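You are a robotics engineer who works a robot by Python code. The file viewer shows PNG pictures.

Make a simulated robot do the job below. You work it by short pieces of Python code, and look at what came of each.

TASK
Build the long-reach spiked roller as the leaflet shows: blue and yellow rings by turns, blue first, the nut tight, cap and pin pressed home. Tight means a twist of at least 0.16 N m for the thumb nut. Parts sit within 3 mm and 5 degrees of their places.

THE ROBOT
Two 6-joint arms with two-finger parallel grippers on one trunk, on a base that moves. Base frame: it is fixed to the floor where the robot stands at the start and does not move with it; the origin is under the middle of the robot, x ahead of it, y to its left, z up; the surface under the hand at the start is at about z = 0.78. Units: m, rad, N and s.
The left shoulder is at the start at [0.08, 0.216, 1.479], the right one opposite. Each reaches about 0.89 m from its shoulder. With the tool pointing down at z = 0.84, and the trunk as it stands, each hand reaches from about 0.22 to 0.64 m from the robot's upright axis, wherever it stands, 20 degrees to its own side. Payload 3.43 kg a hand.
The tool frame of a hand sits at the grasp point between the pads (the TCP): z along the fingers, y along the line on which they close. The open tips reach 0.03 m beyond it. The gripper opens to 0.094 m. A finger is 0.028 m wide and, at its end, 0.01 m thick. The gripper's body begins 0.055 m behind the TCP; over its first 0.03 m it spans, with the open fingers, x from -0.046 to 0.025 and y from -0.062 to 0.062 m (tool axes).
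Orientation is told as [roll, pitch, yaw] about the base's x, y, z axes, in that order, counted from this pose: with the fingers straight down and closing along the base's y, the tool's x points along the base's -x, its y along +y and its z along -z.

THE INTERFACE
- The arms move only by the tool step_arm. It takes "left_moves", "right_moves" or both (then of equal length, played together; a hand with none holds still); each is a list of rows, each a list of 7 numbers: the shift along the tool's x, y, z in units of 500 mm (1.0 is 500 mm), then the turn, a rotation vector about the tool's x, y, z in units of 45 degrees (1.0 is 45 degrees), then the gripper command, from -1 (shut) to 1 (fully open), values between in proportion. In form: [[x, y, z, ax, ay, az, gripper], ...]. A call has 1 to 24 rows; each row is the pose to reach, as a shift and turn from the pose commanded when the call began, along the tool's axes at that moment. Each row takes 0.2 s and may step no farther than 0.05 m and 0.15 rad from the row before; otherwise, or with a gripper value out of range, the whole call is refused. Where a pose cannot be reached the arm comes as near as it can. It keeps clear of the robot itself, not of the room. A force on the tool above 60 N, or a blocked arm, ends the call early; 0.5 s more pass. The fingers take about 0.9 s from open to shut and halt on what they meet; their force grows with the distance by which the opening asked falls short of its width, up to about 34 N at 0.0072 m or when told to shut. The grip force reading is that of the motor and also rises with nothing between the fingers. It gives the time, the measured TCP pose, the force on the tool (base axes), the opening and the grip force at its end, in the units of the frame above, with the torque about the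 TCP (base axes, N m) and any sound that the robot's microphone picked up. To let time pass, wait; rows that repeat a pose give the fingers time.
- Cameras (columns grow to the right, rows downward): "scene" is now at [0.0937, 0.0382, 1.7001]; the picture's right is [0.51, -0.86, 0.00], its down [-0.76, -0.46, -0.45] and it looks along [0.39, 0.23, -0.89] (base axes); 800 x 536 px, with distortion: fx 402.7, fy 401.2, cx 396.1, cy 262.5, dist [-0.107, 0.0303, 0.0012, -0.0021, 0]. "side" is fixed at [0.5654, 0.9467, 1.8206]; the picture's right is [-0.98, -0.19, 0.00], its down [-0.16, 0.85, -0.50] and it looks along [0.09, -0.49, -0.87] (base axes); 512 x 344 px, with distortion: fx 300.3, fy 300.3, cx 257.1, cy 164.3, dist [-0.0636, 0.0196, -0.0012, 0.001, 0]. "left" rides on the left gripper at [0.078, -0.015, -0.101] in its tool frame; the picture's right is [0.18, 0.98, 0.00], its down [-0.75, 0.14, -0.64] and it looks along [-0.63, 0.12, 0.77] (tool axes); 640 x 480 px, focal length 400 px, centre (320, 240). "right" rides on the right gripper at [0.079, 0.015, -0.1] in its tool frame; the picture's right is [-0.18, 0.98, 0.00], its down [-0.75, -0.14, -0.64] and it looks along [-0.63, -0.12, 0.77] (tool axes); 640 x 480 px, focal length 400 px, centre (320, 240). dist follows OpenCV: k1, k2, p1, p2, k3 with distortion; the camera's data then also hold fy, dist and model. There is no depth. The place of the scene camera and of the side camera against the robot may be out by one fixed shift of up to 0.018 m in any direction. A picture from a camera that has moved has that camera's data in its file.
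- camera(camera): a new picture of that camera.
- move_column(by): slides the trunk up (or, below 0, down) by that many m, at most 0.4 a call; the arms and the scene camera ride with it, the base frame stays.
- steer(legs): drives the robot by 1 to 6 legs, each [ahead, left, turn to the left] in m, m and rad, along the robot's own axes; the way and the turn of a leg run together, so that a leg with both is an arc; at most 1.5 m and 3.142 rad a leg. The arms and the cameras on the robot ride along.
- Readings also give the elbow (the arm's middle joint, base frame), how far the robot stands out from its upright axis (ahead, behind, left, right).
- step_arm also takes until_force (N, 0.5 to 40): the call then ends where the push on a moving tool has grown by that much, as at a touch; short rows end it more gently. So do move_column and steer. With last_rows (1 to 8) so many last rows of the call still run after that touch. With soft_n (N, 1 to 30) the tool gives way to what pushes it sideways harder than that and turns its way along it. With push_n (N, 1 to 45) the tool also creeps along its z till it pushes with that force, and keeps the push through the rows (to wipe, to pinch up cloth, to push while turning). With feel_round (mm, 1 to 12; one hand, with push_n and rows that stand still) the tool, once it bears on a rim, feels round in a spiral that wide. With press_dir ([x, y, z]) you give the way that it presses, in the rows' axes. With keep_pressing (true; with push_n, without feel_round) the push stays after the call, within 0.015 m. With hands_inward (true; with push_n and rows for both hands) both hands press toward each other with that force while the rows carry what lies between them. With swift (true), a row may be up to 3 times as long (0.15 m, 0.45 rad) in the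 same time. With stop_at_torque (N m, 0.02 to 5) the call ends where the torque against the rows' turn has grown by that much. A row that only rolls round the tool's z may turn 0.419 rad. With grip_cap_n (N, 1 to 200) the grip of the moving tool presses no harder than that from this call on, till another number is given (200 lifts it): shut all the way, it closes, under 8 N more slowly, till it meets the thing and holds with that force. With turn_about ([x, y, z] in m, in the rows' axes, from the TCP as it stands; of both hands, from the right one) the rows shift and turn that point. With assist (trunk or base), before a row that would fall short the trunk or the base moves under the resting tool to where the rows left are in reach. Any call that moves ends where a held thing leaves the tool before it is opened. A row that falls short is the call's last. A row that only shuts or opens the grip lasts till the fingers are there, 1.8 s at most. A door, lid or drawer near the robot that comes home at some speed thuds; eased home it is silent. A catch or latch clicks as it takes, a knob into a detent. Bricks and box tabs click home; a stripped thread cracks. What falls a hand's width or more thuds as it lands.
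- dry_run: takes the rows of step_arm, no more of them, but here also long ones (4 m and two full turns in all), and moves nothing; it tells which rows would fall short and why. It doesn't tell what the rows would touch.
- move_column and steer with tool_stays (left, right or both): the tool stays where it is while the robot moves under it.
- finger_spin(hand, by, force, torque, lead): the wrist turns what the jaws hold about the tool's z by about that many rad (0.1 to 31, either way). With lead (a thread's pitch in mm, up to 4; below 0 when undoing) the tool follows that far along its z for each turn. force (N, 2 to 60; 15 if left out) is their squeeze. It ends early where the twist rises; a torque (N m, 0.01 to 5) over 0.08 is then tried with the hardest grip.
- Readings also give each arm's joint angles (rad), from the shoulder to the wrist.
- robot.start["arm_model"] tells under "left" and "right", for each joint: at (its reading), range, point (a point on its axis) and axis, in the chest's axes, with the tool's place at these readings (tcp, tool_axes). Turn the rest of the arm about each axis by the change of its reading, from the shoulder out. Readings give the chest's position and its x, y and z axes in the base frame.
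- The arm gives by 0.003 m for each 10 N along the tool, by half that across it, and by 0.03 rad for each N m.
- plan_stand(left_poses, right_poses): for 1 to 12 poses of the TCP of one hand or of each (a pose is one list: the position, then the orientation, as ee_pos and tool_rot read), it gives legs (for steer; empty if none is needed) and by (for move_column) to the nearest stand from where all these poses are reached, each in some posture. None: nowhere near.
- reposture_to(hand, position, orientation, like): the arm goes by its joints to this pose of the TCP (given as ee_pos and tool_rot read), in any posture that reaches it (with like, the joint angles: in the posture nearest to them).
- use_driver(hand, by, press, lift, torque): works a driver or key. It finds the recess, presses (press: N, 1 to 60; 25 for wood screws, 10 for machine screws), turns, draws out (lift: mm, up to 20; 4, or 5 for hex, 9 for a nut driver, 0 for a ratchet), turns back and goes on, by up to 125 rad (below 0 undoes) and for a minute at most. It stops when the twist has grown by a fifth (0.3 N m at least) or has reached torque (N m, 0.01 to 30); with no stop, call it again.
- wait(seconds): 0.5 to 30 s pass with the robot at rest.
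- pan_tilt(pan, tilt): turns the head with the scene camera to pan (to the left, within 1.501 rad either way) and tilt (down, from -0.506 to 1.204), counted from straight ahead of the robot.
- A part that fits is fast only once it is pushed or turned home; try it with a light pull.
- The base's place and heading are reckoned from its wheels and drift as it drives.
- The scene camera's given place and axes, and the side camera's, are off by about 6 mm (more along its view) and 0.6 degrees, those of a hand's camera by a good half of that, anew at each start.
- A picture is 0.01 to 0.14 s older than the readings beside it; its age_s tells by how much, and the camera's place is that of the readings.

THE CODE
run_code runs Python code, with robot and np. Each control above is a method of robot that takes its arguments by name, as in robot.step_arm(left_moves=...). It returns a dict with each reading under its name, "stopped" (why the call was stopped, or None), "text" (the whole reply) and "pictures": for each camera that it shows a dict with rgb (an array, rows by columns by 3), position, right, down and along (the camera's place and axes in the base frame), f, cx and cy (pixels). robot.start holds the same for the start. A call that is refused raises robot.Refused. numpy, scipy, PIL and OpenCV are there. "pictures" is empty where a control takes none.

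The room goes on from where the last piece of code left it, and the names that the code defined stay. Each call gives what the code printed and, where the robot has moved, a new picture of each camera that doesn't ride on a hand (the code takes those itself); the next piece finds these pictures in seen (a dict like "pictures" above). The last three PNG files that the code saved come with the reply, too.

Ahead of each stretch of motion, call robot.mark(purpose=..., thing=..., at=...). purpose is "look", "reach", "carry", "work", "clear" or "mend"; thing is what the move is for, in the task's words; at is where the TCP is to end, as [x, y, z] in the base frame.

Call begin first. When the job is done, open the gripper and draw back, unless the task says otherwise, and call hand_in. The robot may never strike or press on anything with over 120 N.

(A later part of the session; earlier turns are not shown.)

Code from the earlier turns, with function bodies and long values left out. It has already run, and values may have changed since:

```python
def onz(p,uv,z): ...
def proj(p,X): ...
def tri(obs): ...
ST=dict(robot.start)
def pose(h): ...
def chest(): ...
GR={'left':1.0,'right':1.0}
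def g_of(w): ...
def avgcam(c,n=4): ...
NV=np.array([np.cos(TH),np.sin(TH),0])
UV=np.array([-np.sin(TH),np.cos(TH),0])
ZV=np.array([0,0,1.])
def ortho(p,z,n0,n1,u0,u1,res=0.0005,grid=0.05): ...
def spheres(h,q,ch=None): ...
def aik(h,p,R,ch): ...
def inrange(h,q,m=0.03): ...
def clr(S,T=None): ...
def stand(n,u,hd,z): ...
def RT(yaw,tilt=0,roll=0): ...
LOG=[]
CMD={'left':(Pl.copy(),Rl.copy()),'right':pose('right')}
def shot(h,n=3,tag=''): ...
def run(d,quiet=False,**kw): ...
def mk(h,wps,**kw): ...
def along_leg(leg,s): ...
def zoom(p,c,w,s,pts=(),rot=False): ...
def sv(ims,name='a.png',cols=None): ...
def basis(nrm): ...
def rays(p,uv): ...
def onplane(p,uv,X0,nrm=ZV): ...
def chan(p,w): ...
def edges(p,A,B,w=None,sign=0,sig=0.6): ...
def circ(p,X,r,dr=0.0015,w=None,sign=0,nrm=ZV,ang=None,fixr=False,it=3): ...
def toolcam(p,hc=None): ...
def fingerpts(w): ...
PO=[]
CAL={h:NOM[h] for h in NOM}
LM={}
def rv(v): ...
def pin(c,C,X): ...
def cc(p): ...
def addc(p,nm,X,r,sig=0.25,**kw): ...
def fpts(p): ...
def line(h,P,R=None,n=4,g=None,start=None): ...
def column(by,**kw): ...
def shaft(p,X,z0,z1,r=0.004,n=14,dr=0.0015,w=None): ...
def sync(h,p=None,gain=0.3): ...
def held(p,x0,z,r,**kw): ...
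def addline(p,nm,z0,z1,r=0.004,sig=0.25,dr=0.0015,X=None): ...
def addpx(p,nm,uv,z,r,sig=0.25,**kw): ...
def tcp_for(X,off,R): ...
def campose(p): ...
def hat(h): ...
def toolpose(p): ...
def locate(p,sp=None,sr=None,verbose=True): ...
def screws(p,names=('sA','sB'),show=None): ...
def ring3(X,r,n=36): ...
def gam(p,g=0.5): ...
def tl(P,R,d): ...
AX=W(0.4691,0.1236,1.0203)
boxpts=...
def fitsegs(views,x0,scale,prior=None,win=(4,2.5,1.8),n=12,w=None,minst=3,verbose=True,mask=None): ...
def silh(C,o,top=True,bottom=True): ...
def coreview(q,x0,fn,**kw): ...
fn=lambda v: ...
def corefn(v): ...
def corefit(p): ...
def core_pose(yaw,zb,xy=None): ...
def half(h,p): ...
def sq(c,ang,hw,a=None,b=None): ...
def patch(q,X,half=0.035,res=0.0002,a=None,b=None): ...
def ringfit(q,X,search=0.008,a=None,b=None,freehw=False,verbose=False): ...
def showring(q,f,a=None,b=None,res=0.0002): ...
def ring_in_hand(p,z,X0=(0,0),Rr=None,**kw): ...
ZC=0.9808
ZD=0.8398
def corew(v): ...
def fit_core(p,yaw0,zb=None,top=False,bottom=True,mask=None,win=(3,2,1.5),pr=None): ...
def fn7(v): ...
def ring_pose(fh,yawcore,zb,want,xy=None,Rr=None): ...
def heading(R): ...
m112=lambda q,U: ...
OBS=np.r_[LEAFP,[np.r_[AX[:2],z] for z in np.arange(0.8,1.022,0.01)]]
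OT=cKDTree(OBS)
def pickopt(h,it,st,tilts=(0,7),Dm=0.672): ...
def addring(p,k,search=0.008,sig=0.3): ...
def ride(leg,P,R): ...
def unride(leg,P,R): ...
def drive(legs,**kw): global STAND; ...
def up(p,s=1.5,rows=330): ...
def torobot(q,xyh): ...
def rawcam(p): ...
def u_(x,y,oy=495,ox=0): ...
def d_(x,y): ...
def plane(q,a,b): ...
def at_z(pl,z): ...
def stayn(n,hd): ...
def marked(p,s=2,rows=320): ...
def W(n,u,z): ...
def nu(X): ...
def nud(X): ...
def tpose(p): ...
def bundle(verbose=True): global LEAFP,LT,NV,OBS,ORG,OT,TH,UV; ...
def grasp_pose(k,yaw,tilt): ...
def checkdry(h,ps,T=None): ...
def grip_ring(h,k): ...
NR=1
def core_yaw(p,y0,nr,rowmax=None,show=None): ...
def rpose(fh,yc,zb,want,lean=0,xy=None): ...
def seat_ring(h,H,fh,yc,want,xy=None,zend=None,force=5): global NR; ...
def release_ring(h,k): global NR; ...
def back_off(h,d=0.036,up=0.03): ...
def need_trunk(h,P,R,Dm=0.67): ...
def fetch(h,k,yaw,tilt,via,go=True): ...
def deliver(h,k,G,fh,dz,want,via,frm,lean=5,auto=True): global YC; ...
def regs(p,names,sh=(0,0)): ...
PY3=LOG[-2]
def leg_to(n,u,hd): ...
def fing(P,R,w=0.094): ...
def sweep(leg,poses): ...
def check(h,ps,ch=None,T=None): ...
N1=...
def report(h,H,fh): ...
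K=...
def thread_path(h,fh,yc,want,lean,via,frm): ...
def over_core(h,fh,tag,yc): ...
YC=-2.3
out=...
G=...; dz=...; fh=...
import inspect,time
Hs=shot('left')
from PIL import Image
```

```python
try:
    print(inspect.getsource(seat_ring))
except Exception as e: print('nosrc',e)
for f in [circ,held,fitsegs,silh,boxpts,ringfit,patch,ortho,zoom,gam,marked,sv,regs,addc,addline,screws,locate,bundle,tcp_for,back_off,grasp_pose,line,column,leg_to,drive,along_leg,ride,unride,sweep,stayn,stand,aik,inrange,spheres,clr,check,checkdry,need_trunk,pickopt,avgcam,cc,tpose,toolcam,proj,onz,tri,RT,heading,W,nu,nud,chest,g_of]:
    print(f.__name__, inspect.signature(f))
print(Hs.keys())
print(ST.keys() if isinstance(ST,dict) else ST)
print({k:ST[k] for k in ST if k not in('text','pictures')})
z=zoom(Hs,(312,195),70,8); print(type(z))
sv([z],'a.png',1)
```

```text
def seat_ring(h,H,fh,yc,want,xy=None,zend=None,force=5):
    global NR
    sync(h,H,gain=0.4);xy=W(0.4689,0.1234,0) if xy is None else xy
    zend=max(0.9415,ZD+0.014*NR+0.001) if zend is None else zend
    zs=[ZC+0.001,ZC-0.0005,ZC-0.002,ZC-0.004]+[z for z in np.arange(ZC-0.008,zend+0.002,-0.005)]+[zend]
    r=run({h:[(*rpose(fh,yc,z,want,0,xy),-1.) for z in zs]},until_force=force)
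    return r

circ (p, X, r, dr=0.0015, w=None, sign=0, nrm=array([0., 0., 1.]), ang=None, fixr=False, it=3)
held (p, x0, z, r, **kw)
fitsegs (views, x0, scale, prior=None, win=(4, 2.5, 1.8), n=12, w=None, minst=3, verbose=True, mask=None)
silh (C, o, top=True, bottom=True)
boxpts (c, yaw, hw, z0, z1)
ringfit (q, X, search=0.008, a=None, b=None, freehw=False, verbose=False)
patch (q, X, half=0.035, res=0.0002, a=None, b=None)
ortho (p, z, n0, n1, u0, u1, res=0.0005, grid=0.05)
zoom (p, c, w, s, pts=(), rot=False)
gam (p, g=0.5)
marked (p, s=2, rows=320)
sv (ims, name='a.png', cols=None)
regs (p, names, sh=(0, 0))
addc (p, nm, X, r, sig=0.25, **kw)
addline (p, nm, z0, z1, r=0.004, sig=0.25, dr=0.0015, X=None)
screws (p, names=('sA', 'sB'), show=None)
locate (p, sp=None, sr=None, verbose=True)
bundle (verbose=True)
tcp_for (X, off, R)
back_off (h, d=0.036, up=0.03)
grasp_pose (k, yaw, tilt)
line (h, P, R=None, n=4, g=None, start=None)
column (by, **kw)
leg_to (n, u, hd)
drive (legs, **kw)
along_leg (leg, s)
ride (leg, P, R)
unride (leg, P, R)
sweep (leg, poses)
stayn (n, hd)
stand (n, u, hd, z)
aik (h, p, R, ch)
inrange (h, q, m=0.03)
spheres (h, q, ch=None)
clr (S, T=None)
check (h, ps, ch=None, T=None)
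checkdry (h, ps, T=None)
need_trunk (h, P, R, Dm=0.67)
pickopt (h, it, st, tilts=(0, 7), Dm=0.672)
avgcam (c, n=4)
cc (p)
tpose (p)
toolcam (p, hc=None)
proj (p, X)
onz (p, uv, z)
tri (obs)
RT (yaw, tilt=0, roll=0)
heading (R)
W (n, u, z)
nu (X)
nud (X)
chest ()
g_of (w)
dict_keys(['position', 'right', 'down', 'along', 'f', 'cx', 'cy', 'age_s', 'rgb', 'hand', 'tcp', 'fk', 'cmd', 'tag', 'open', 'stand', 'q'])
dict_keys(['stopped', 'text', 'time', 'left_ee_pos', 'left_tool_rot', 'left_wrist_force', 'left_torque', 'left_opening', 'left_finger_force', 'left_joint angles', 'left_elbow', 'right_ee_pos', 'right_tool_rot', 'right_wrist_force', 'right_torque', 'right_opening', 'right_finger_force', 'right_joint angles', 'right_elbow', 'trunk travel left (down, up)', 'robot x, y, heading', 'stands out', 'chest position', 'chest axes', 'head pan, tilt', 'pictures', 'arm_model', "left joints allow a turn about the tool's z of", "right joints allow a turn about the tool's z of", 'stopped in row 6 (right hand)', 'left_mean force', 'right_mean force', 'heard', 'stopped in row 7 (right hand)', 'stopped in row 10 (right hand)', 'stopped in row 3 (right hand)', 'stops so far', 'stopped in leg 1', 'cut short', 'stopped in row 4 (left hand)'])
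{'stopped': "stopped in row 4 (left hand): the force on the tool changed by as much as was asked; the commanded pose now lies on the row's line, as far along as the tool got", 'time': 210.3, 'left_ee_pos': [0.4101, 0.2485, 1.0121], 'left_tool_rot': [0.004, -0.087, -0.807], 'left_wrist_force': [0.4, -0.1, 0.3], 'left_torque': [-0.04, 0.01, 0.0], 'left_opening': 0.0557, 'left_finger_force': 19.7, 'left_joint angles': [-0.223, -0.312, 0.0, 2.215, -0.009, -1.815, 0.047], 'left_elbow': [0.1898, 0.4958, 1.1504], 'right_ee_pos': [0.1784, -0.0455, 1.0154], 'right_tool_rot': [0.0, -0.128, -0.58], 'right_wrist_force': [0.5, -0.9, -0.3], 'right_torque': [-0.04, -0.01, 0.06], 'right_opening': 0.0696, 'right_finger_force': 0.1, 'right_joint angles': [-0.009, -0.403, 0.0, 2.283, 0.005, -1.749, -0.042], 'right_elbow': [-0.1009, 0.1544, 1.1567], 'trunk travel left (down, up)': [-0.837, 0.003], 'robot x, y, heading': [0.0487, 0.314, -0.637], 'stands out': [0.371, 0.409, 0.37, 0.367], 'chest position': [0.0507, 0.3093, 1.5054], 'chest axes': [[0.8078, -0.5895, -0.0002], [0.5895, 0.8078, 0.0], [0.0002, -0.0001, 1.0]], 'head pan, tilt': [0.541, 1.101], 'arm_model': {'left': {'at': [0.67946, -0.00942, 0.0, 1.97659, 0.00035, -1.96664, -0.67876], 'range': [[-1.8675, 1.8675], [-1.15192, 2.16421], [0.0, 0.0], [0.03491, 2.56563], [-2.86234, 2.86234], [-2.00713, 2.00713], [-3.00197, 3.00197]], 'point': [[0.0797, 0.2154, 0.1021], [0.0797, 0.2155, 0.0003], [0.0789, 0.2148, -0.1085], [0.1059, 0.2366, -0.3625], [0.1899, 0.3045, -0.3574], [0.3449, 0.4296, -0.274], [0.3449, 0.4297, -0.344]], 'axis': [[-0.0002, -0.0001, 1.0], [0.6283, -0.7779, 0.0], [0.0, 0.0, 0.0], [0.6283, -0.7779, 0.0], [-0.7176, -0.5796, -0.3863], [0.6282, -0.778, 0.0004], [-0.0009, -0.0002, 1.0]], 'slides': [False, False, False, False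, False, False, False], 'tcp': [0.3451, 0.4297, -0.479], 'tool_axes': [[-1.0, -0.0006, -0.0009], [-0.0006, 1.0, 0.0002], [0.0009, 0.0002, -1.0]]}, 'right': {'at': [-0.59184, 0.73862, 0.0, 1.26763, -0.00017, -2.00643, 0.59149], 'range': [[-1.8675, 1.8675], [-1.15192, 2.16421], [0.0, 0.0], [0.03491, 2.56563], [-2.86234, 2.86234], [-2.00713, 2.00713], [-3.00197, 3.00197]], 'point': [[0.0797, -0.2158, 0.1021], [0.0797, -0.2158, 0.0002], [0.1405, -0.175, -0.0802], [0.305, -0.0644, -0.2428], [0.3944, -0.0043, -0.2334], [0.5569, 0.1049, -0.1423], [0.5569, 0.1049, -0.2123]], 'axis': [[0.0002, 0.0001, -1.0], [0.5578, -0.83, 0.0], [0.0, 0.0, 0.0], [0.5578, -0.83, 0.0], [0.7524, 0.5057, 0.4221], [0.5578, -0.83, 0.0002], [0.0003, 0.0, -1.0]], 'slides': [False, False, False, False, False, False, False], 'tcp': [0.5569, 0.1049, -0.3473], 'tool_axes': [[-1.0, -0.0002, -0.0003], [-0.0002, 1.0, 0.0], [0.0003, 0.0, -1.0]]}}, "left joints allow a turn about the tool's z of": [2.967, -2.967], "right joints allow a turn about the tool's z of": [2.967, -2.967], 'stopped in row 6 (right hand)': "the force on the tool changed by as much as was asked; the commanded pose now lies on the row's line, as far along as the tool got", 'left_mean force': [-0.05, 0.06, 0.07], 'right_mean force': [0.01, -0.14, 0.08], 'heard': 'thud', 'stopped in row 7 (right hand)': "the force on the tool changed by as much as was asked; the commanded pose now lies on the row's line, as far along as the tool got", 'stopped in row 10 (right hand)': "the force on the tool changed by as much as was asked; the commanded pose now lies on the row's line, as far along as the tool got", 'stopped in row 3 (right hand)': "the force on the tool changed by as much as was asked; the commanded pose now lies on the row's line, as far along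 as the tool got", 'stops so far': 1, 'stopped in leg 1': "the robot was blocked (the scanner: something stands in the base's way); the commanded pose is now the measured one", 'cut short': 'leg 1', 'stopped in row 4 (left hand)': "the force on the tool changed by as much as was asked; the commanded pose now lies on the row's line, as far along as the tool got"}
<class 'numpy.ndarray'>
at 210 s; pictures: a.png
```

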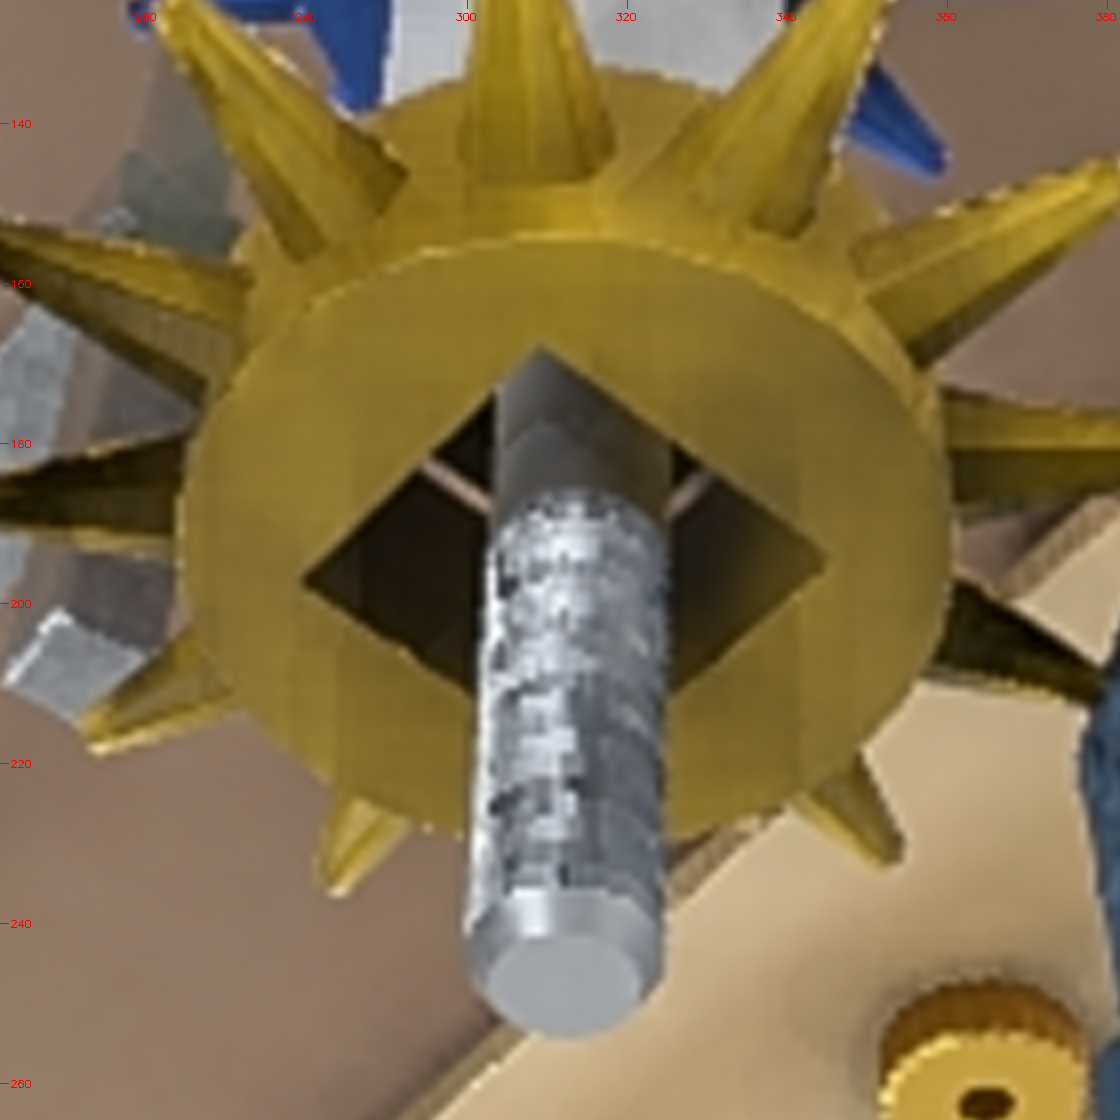

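```python
H2,ct2,f22=over_core('left',fh,'Y2 stuck',YC)
q=cc(H2)
# slit: positions of the far top edges of the core and the far bottom edges of the hole
P,R=tpose(H2);Rr=fh['Rr']
def holepts(dz,fh=f22):
    t=np.radians(fh['ang']);return np.array([P+R@(fh['X']+Rr@[fh['hw']*np.sqrt(2)*np.cos(t+np.pi/4+k*np.pi/2),fh['hw']*np.sqrt(2)*np.sin(t+np.pi/4+k*np.pi/2),dz]) for k in range(4)])
print(f22['hw'],nu(holepts(0.014).mean(0)))
hp=holepts(0.014);pts=[proj(q,hp[k]+(hp[(k+1)%4]-hp[k])*s) for k in range(4) for s in np.linspace(0,1,12)]
sv([zoom(H2,(312,190),35,14,pts)],'a.png',1)
a=H2['rgb'][178:192,290:335,0];np.set_printoptions(linewidth=250);print(a)
```

```text
BAD sD [5.02 0.07]
  nut [3.9  0.05] [-0.2 -0.2]
  tip seen [-0.41  0.43  0.  ] 0.06
locate Y2 stuck over core [ 0.3 -0.1  0.3  0.1  0.1  0.1] res [ 0.2 -0.3  0.1  0.4]
  in-hand change [-0.1   0.04  0.01] -0.21
  ring underside - core top [-0.09 -0.59 -0.29] yaw -2.27 lean [-0.35 -0.17]
0.008480022819656546 [0.4691 0.1229 0.9805]
[[139 138 138 138 138 134 133 139 134  76  26  19  11  36 116  96  83  76  80  86  81  76  62  58  58  57  61  62  60  58  60  60  68  88 116 126 121 121 123 121 118 117 117 118 119]
 [139 141 139 137 138 135 136 133  75  27  16  21  14  34 110  89  81  94  86  81  79  74  68  58  56  58  61  59  59  59  60  60  65  67  79 112 120 123 124 120 117 117 117 118 118]
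 [139 141 140 136 139 137 122  60  25  21  23  24  13  34 102  87  98  90  80  77  74  73  69  67  60  60  58  56  57  58  59  62  66  67  74  70  68 126 126 120 116 118 117 117 118]
 [138 138 139 138 141 122  56  22  21  24  24  24  22  51  96 104  95  85  79  76  74  73  71  72  69  68  57  55  54  55  58  60  65  68  75  70  29  55 113 120 116 118 116 115 117]
 [136 138 140 140 136 127  76  40  19  22  24  23  20  50  98 102  90  81  77  75  75  73  75  74  70  67  63  55  55  56  57  59  65  68  74  70  28  20  44  81 115 116 114 114 113]
 [134 137 140 120  98 142 141 108  57  22  21  22  20  49 100  98  88  80  77  76  78  77  76  76  73  68  65  60  61  56  57  58  62  65  68  70  28  19  25  52  88 106 116 116 112]
 [136 139 123  54  36  79 128 140 142  76  34  19  20  55 105  95  86  79  77  76  78  78  77  76  74  69  64  62  61  59  56  56  63  64  67  69  24  28  68  78  77  69  92 114 113]
 [138 119  56  21  24  27  52 110 152 161 106  56  20  52 101  93  84  78  76  78  78  76  77  77  76  71  67  63  60  58  58  58  62  64  66  65  36  72 101  86  64  39  46  82 111]
 [120  54  22  24  26  26  24  42  86 146 162 149  74  68  96  90  84  78  79  91 100  89 102 112 108  88  72  77  64  60  57  60  65  66  65  64  89 118 111  74  38  36  38  43  69]
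 [ 55  24  24  25  26  27  28  27  30  63 132 162 154 107  92  86  82  88  88 106 128 101 112 128 120  84  69  95  93  81  60  58  62  66  66  83 124 125  86  38  32  38  41  41  43]
 [ 24  26  25  26  26  26  27  30  29  28  49  89 141 119  89  82  84  94  73 116  91 134 138 186 178  99  86  82  94  71  88  78  61  61  65  95 115  81  38  29  32  37  39  40  44]
 [ 25  26  26  26  26  27  27  28  29  30  28  31  56 100  83  84 104 101 168 183 110 125 136 180 172  99  86  89 141 101  95 100  89  62  63  92  64  35  30  32  32  36  38  40  43]
 [ 27  26  26  26  27  27  28  28  28  29  32  27  33  90  85 115 146 126 150 172 217 188 209 206 191 174 159 136 135  99  92 102 108  87  63  63  34  30  33  33  34  36  38  40  42]
 [ 26  26  25  26  26  27  28  28  28  28  30  24  29  86 121 193 160 130 168 185 203 177 204 200 188 170 146 130 132 127  94  99  93  88  73  59  32  32  33  33  34  36  38  41  45]]
at 210 s; pictures: a.png
```

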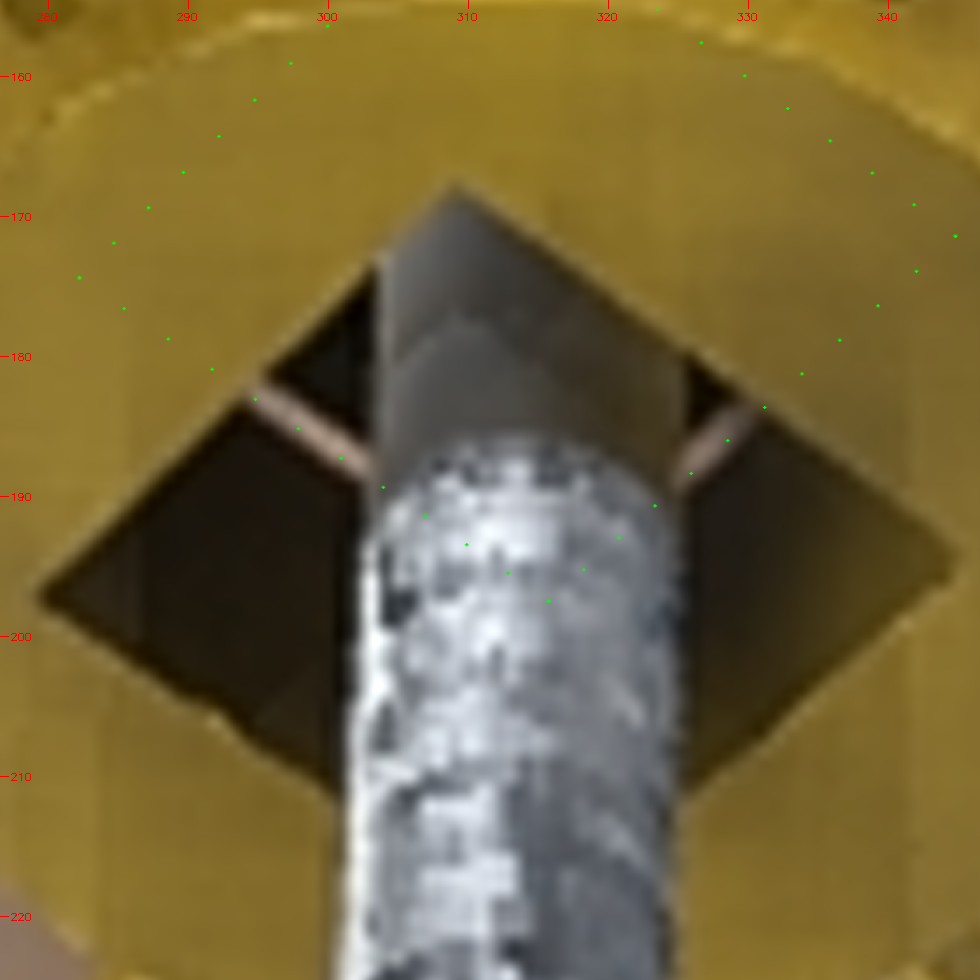

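```python
q=cc(H2)
def slit(cols,r0,r1):
    out=[]
    for c in cols:
        rr=r0(c)
        A=np.array([[c,rr-3.]]);B=np.array([[c,rr+0.]]);e1,_=edges(H2,A,B,(1,0,0),1)
        A=np.array([[c,rr+0.]]);B=np.array([[c,rr+3.]]);e2,_=edges(H2,A,B,(1,0,0),-1)
        out.append((c,e1[0,1],e2[0,1],*nu(onz(q,e1[0],ZC))[:2],*nu(onz(q,e2[0],ZC))[:2]))
    return np.array(out)
np.set_printoptions(precision=5)
print(slit([297,298,299,300,301],lambda c:183.6+(c-296)*0.62,0))
print(slit([327,328,329],lambda c:186.9-(c-326)*0.8,0))
ims=[];v=core_yaw(H2,YC,7,135,ims);print(v)
for z in (0.0187,):
    c=held(H2,f22['X'],z,0.0175,dr=0.0015,ang=np.r_[0:360:5]);print(c['X'],c['r'],c['res'])
for p in LOG:
    if 'over core' in p['tag'] and p['hand']=='left':
        f=ringfit(toolcam(p,CAL['left']),fh['X'],search=0.004,a=Rr[:,0],b=Rr[:,1],freehw=True);c=held(p,f['X'],0.0187,0.0175,dr=0.0015);print(p['tag'],f['X'],f['hw'],c['X'],c['r'],c['res'],p['open'])
sv(ims)
```

```text
[[297.      182.59922 185.37993   0.46694   0.11539   0.46775   0.11431]
 [298.      183.37382 185.91833   0.46747   0.11534   0.46821   0.11435]
 [299.      184.20131 186.55957   0.46801   0.11527   0.4687    0.11435]
 [300.      184.83395 187.41891   0.4685    0.11527   0.46926   0.11426]
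 [301.      185.41927 187.88191   0.46897   0.11529   0.4697    0.11433]]
[[327.      184.99488 188.02394   0.47671   0.12192   0.47766   0.12078]
 [328.      183.93773 187.30505   0.47669   0.12256   0.47774   0.1213 ]
 [329.      183.87205 186.45317   0.47697   0.12283   0.47777   0.12187]]
fit [ 0.47006  0.12348 -2.58137  0.00852  0.93796  0.9808 ] sd [0.00035 0.00044 0.83527 0.00011 0.001   0.001  ] med res px 0.15 n 69
[ 0.47006  0.12348 -2.58137  0.00852  0.93796  0.9808 ]
[-0.00085 -0.00036  0.0187 ] 0.017339075628171184 0.11004771087251422
Y4 over core [ 0.00203 -0.00028  0.0185 ] 0.008450779895061213 [ 0.00318 -0.00036  0.0187 ] 0.017420147077537303 0.10392348993366352 0.0556
B1 over core [-0.00046 -0.00022  0.01871] 0.00849736851035936 [ 0.00088 -0.00034  0.0187 ] 0.017513341528523504 0.08753003992639088 0.0556
Y2 over core [-0.00023 -0.0003   0.01869] 0.008503416280681903 [-0.0006  -0.00044  0.0187 ] 0.017220663817276046 0.1647712543696681 0.0557
Y2 stuck over core [-0.00023 -0.00029  0.01869] 0.008480605118573655 [-0.00085 -0.00036  0.0187 ] 0.01733907575863629 0.11004785031608749 0.0557
at 210 s; pictures: a.png
```

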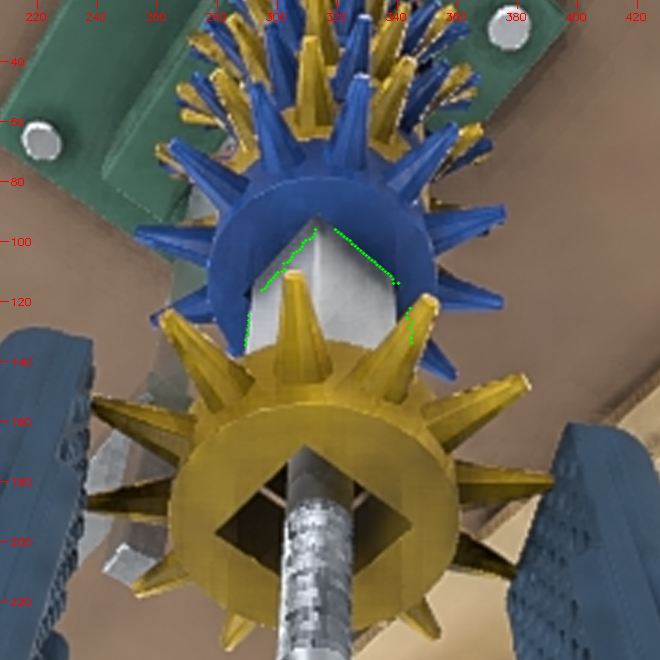

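```python
np.set_printoptions(precision=4)
robot.mark(purpose='carry',thing='yellow ring',at=np.r_[AX[:2],0.974].tolist())
P0,R0=CMD['left'];d=-0.0005*NV+0.0007*UV
dz=0.9415-0.9805
zs=[0.0003,-0.001,-0.0025,-0.005]+list(np.arange(-0.009,dz+0.002,-0.005))+[dz]
r=run({'left':[(P0+d+ZV*z,R0,-1.) for z in zs]},until_force=7)
Hs=shot('left',3,'Y2 down');sv([zoom(Hs,(318,160),120,3)])
```

```text
t 212.9 stopped: None
  left [0.4092, 0.2469, 0.9746] [  0.2  -5.  -46.2] F [-0.3, 0.1, -0.3] T [0.03, -0.02, 0.0] open 0.0557 ff 20.1
  >> ["left joints allow a turn about the tool's z of: [2.967, -2.967]", 'stops so far: 1']
at 213 s; pictures: scene, side, a.png
```

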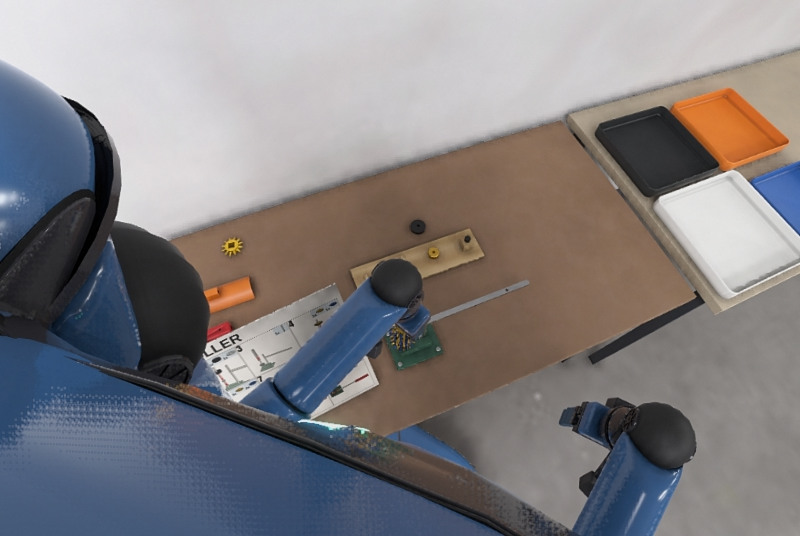

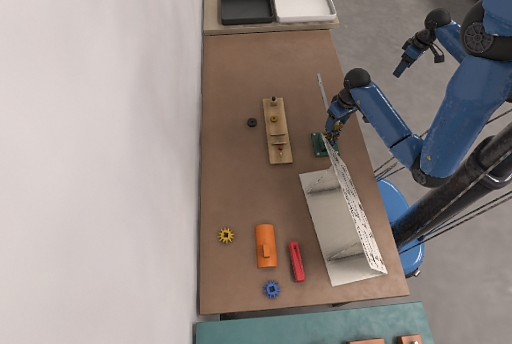

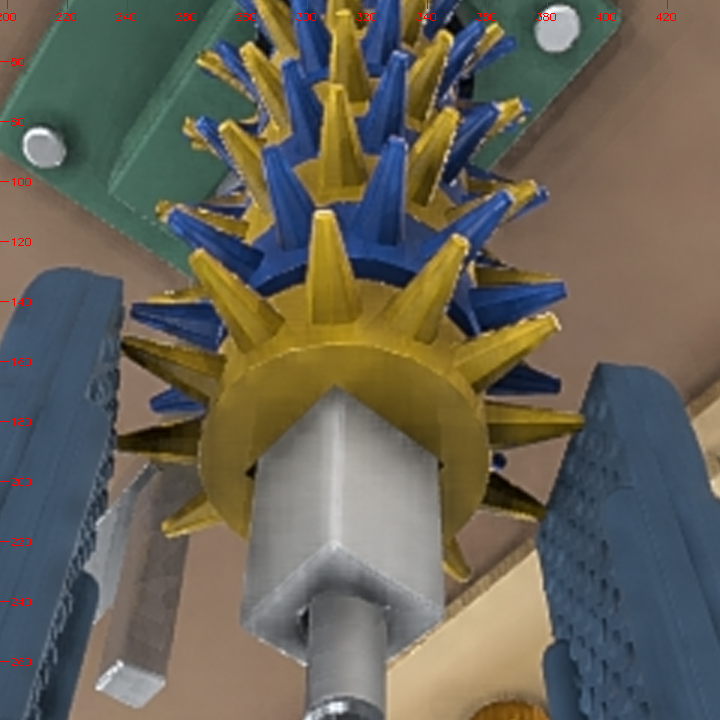

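```python
K=release_ring('left','Y2');ims=[];v=core_yaw(K,YC,NR,215,ims);sv(ims);print(NR)
half('left',K)
for yaw in (27.8,57.8,-2.2):
  for tilt in (0,3,5):
    Pg,Rg=grasp_pose('B4',yaw,tilt);dz=need_trunk('left',Pg,Rg);c,C=chest();q=aik('left',Pg,Rg,(c+ZV*min(dz,-0.035),C));print(yaw,tilt,round(dz,3),round(clr(spheres('left',q,(c+ZV*min(dz,-0.035),C)),OT),3),q.round(2))
via=[back_off('left',-0.036,0.035),(W(0.60,0.15,1.05),RT(-45,8),g_of(0.07)),(W(0.73,0.34,1.06),RT(-10,8),None),(W(0.755,0.55,1.02),RT(20,5),None)]
fetch('left','B4',27.8,4,via,go=False)
```

```text
released Y2 []
fit [ 0.4694  0.1232 -1.5713  0.0087  0.9537  0.9808] sd [0.0009 0.0011 0.6765 0.0001 0.0019 0.001 ] med res px 0.19 n 71
8
27.8 0 -0.018 0.015 [ 1.55  0.45  0.    0.77  0.   -1.22 -0.16]
27.8 3 -0.006 0.003 [ 1.55  0.4   0.    0.86  0.01 -1.2  -0.17]
27.8 5 0 -0.004 [ 1.56  0.37  0.    0.91  0.02 -1.19 -0.17]
57.8 0 -0.018 0.015 [ 1.55  0.45  0.    0.77  0.   -1.22  0.36]
57.8 3 -0.006 0.004 [ 1.54  0.4   0.    0.85 -0.02 -1.21  0.38]
57.8 5 0 -0.002 [ 1.53  0.37  0.    0.9  -0.03 -1.19  0.39]
-2.2 0 -0.018 0.015 [ 1.55  0.45  0.    0.77  0.   -1.22 -0.68]
-2.2 3 -0.008 0.006 [ 1.57  0.41  0.    0.84  0.04 -1.21 -0.71]
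-2.2 5 -0.002 -0.001 [ 1.58  0.39  0.    0.88  0.06 -1.2  -0.73]
trunk 0
rows 23 leaflet clearance 0.024 at 0 max dq 0.22 q_end [ 1.55  0.48  0.    0.6   0.01 -1.01 -0.17]
at 214 s; pictures: scene, side, a.png
```

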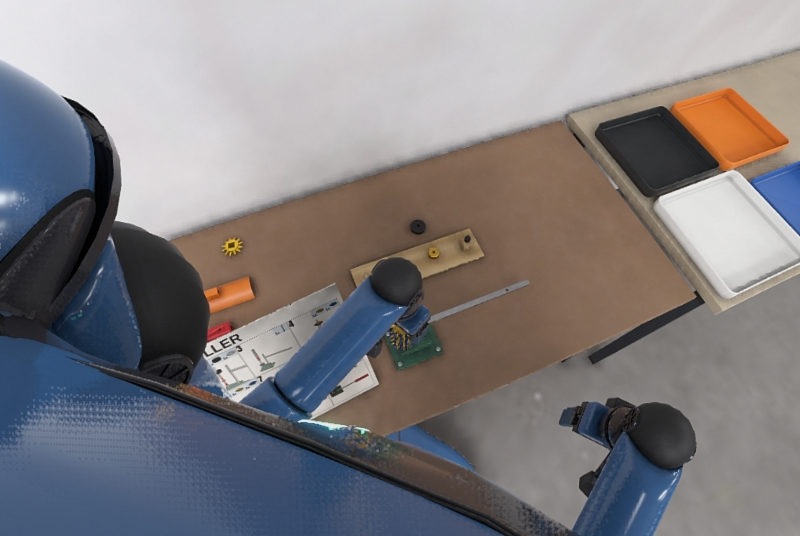

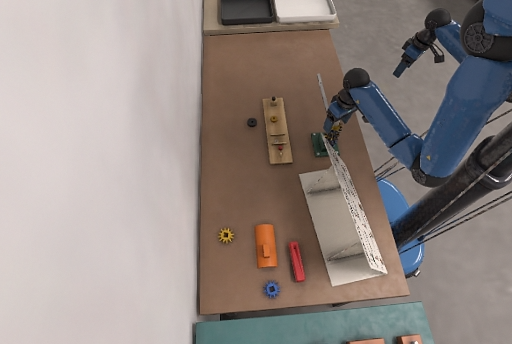

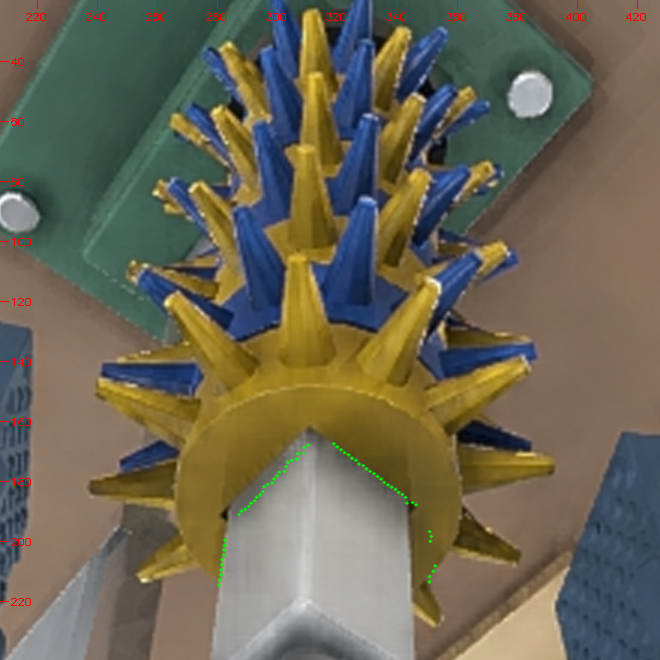

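```python
ch=chest()
for tilt in (2,3,4):
    Pg,Rg=grasp_pose('B4',27.8,tilt)
    ps=mk('left',list(via)+[(Pg+ZV*0.04,Rg,None),(Pg,Rg,None)],blend=0.02)
    print(tilt,[round(clr(spheres('left',aik('left',P,R,ch),ch),OT),3) for P,R,g in ps],aik('left',Pg,Rg,ch).round(2))
q=aik('left',Pg,Rg,ch);S=spheres('left',q,ch);d,i=OT.query(S[:,:3]);k=(d-S[:,3]).argmin();print(k,nu(S[k,:3]),S[k,3],nu(OBS[i[k]]))
print(nu(LM['B4']),nu(LM['Y1']))
```

```text
2 [np.float64(0.023), np.float64(0.049), np.float64(0.061), np.float64(0.063), np.float64(0.075), np.float64(0.074), np.float64(0.074), np.float64(0.077), np.float64(0.081), np.float64(0.072), np.float64(0.065), np.float64(0.06), np.float64(0.056), np.float64(0.052), np.float64(0.048), np.float64(0.046), np.float64(0.044), np.float64(0.039), np.float64(0.035), np.float64(0.032), np.float64(0.036), np.float64(0.045), np.float64(0.056)] [ 1.55  0.53  0.    0.5   0.01 -1.   -0.17]
3 [np.float64(0.023), np.float64(0.049), np.float64(0.061), np.float64(0.063), np.float64(0.075), np.float64(0.074), np.float64(0.074), np.float64(0.077), np.float64(0.081), np.float64(0.073), np.float64(0.065), np.float64(0.06), np.float64(0.056), np.float64(0.052), np.float64(0.048), np.float64(0.046), np.float64(0.044), np.float64(0.039), np.float64(0.034), np.float64(0.031), np.float64(0.033), np.float64(0.04), np.float64(0.049)] [ 1.55  0.5   0.    0.55  0.01 -1.01 -0.17]
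4 [np.float64(0.024), np.float64(0.05), np.float64(0.062), np.float64(0.064), np.float64(0.075), np.float64(0.074), np.float64(0.075), np.float64(0.08), np.float64(0.077), np.float64(0.068), np.float64(0.062), np.float64(0.058), np.float64(0.054), np.float64(0.049), np.float64(0.047), np.float64(0.045), np.float64(0.039), np.float64(0.034), np.float64(0.03), np.float64(0.03), np.float64(0.035), np.float64(0.043)] [ 1.55  0.48  0.    0.6   0.01 -1.01 -0.17]
9 [0.5727 0.5166 1.1201] 0.044 [0.5205 0.512  1.0509]
[0.7384 0.6394 0.794 ] [0.8819 0.4526 0.794 ]
at 214 s; pictures: none, as the robot has not moved
```

```python
out=fetch('left','B4',27.8,4,via)
if out:
    G,fh,dz=out;sv([zoom(G,(318,190),130,3,fh['E'])])
```

```text
trunk 0
rows 23 leaflet clearance 0.024 at 0 max dq 0.22 q_end [ 1.55  0.48  0.    0.6   0.01 -1.01 -0.17]
grip B4 open 0.0558 F [0.4, -0.9, 0.0] tcp [0.7367 0.6375 0.8117] expected [-0.0012  0.0009  0.0179] held [-0.0017 -0.0002  0.0179] 15.17 hw 8.517
at 220 s; pictures: scene, side, a.png
```

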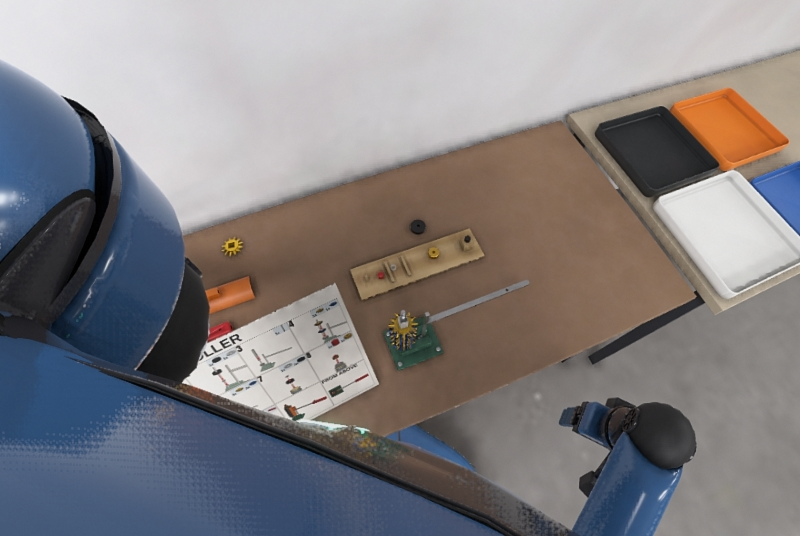

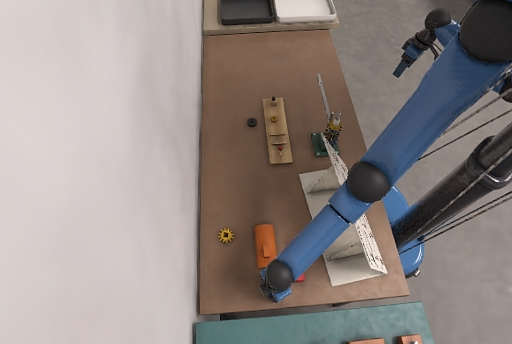

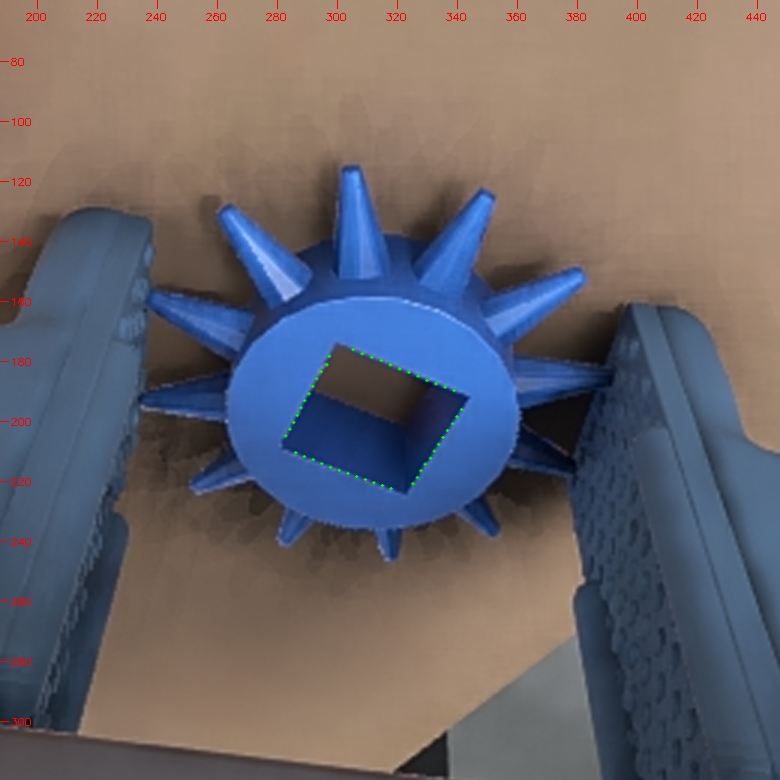

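```python
def seat_ring(h,H,fh,yc,want,xy=None,zend=None,force=5):
    global NR
    sync(h,H,gain=0.4);xy=W(0.4689,0.1236,0) if xy is None else xy
    zend=max(0.9415,ZD+0.014*NR+0.0015) if zend is None else zend
    zs=[ZC+0.001,ZC-0.0005,ZC-0.002,ZC-0.004]+[z for z in np.arange(ZC-0.008,zend+0.002,-0.005)]+[zend]
    r=run({h:[(*rpose(fh,yc,z,want,0,xy),-1.) for z in zs]},until_force=force)
    return r
v=deliver('left','B4',G,fh,dz,-77,lambda P,Rt:[(P+ZV*0.07,CMD['left'][1]),(W(0.755,0.55,1.0),RT(15,5)),(W(0.735,0.34,1.055),RT(-20,8)),(W(0.62,0.13,1.066),Rt)],NV,lean=6)
```

```text
place heading -77.1
rows 28 leaflet clearance 0.031 at 1 max dq 0.26 q_end [-0.19 -0.3   0.    2.21  0.02 -1.85 -0.24]
  sD [4.79 0.07] [-0.8  0.2]
  BAD nut [2.79 0.08]
  tip seen [ 0.19 -0.23  0.  ] 0.08
locate B4 over core [ 0.1  0.2 -0.2  0.2 -0.4  0.1] res [ 1.   0.1 -0.1 -0.3]
  in-hand change [-0.06 -0.05  0.  ] -0.1
  ring underside - core top [0.43 0.16 2.29] yaw -2.36 lean [-0.08  0.06]
t 228.4 stopped: None
  left [0.4112, 0.2479, 0.9846] [  0.   -3.9 -61.4] F [-0.8, 0.5, 0.2] T [0.01, 0.01, 0.0] open 0.0558 ff 19.6
  >> ["left joints allow a turn about the tool's z of: [2.618, -3.142]", 'stops so far: 1']
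released B4 []
fit [ 0.468   0.1233 -1.8244  0.0078  0.9656  0.9808] sd [0.0002 0.0005 0.5737 0.0001 0.0008 0.001 ] med res px 0.13 n 88
rings on 9
at 229 s; pictures: scene, side, a.png
```

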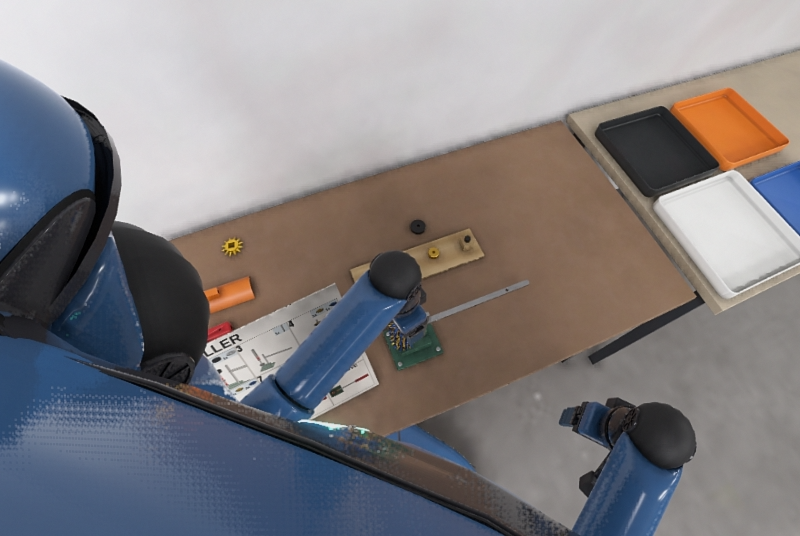

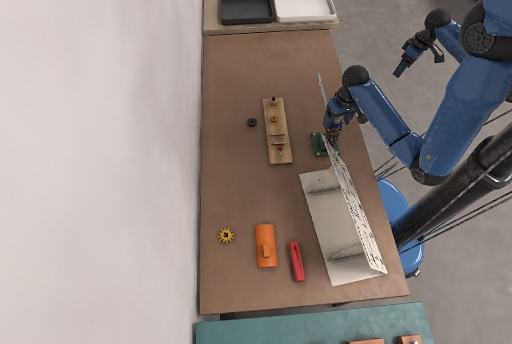

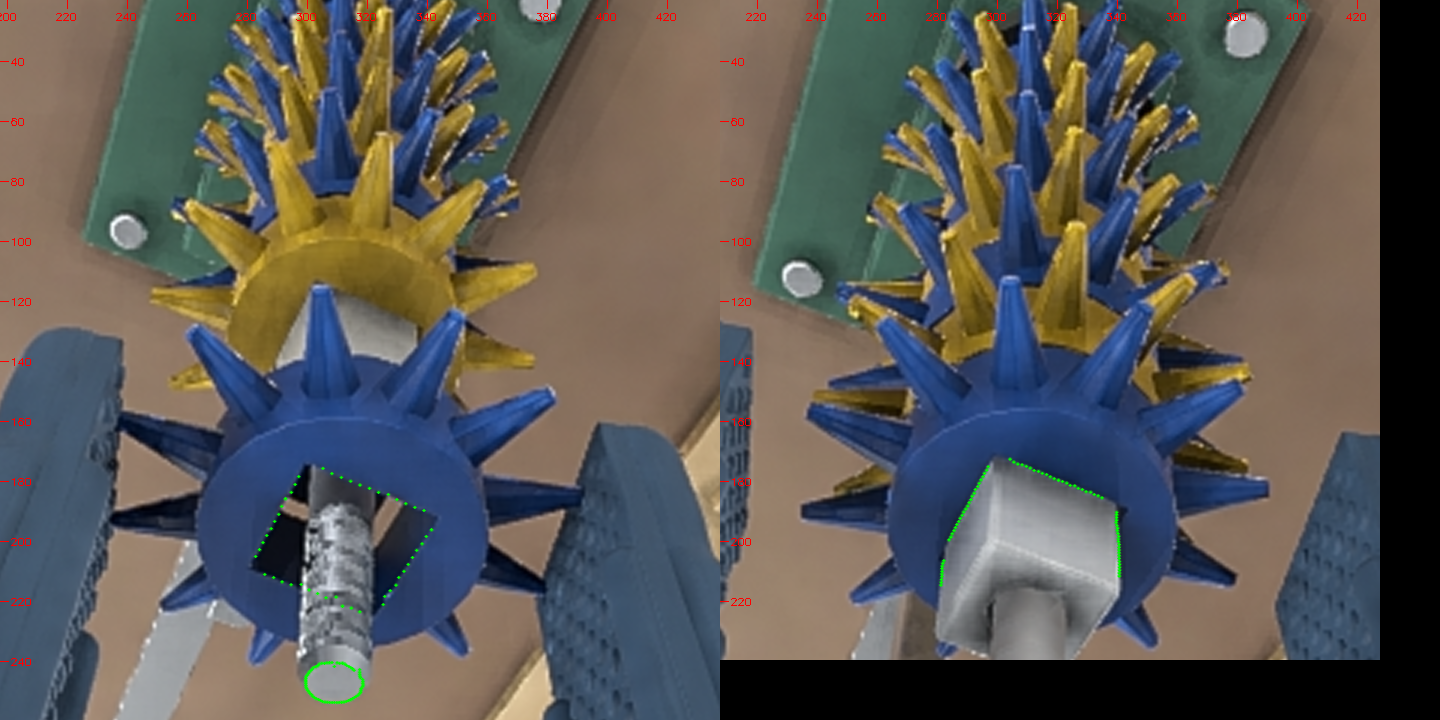

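```python
print([(i,p['tag'],p['hand'],p['stand']) for i,p in enumerate(LOG)])
Image.fromarray(PY3['rgb']).resize((1600,1200),Image.LANCZOS).save('a.png')
print(nu(tpose(PY3)[0]),heading(tpose(PY3)[1]))
Image.fromarray(N1['rgb']).resize((1280,960),Image.LANCZOS).save('b.png')
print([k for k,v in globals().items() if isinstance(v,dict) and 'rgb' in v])
```

```text
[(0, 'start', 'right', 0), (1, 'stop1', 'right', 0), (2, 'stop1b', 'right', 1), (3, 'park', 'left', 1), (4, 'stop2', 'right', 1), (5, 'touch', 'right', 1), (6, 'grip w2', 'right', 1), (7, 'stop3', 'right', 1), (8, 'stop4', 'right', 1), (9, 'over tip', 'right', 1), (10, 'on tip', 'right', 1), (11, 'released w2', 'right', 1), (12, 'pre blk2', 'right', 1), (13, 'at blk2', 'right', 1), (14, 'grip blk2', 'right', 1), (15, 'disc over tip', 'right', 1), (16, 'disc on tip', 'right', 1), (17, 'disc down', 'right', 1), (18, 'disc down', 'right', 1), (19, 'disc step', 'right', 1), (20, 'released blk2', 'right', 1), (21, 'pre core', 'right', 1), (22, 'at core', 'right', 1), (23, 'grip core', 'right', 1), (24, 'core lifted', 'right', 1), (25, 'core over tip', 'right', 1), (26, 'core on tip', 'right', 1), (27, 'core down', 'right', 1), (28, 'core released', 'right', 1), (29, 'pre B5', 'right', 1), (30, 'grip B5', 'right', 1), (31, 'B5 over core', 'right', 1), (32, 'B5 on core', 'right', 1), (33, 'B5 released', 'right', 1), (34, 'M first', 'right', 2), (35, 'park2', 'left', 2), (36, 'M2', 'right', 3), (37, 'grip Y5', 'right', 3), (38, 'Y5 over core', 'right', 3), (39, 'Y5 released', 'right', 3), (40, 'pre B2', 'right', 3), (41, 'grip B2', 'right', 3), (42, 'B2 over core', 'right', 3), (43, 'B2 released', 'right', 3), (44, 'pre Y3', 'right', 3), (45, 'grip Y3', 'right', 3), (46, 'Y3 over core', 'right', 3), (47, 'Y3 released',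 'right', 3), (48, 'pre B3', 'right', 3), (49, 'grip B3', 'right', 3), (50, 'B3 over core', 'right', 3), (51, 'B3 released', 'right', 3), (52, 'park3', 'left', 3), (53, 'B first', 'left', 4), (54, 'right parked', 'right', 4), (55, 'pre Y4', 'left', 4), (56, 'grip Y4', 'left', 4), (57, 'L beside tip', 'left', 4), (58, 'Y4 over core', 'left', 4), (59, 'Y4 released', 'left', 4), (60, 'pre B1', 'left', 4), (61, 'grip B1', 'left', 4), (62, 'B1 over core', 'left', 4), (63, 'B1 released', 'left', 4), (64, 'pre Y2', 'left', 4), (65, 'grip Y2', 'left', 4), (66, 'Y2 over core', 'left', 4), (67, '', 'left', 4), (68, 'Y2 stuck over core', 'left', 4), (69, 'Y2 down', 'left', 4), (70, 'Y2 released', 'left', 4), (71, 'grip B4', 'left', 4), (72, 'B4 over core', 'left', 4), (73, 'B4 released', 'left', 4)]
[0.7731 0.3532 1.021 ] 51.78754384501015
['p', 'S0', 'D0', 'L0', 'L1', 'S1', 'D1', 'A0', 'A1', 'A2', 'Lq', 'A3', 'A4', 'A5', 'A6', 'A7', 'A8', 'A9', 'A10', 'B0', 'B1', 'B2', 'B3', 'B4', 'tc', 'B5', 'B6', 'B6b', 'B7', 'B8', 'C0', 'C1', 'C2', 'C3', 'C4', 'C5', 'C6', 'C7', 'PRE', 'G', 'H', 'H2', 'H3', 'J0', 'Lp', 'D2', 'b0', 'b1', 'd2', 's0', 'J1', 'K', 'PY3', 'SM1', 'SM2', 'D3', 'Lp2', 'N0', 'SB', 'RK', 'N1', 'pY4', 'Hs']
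at 229 s; pictures: a.png, b.png
```

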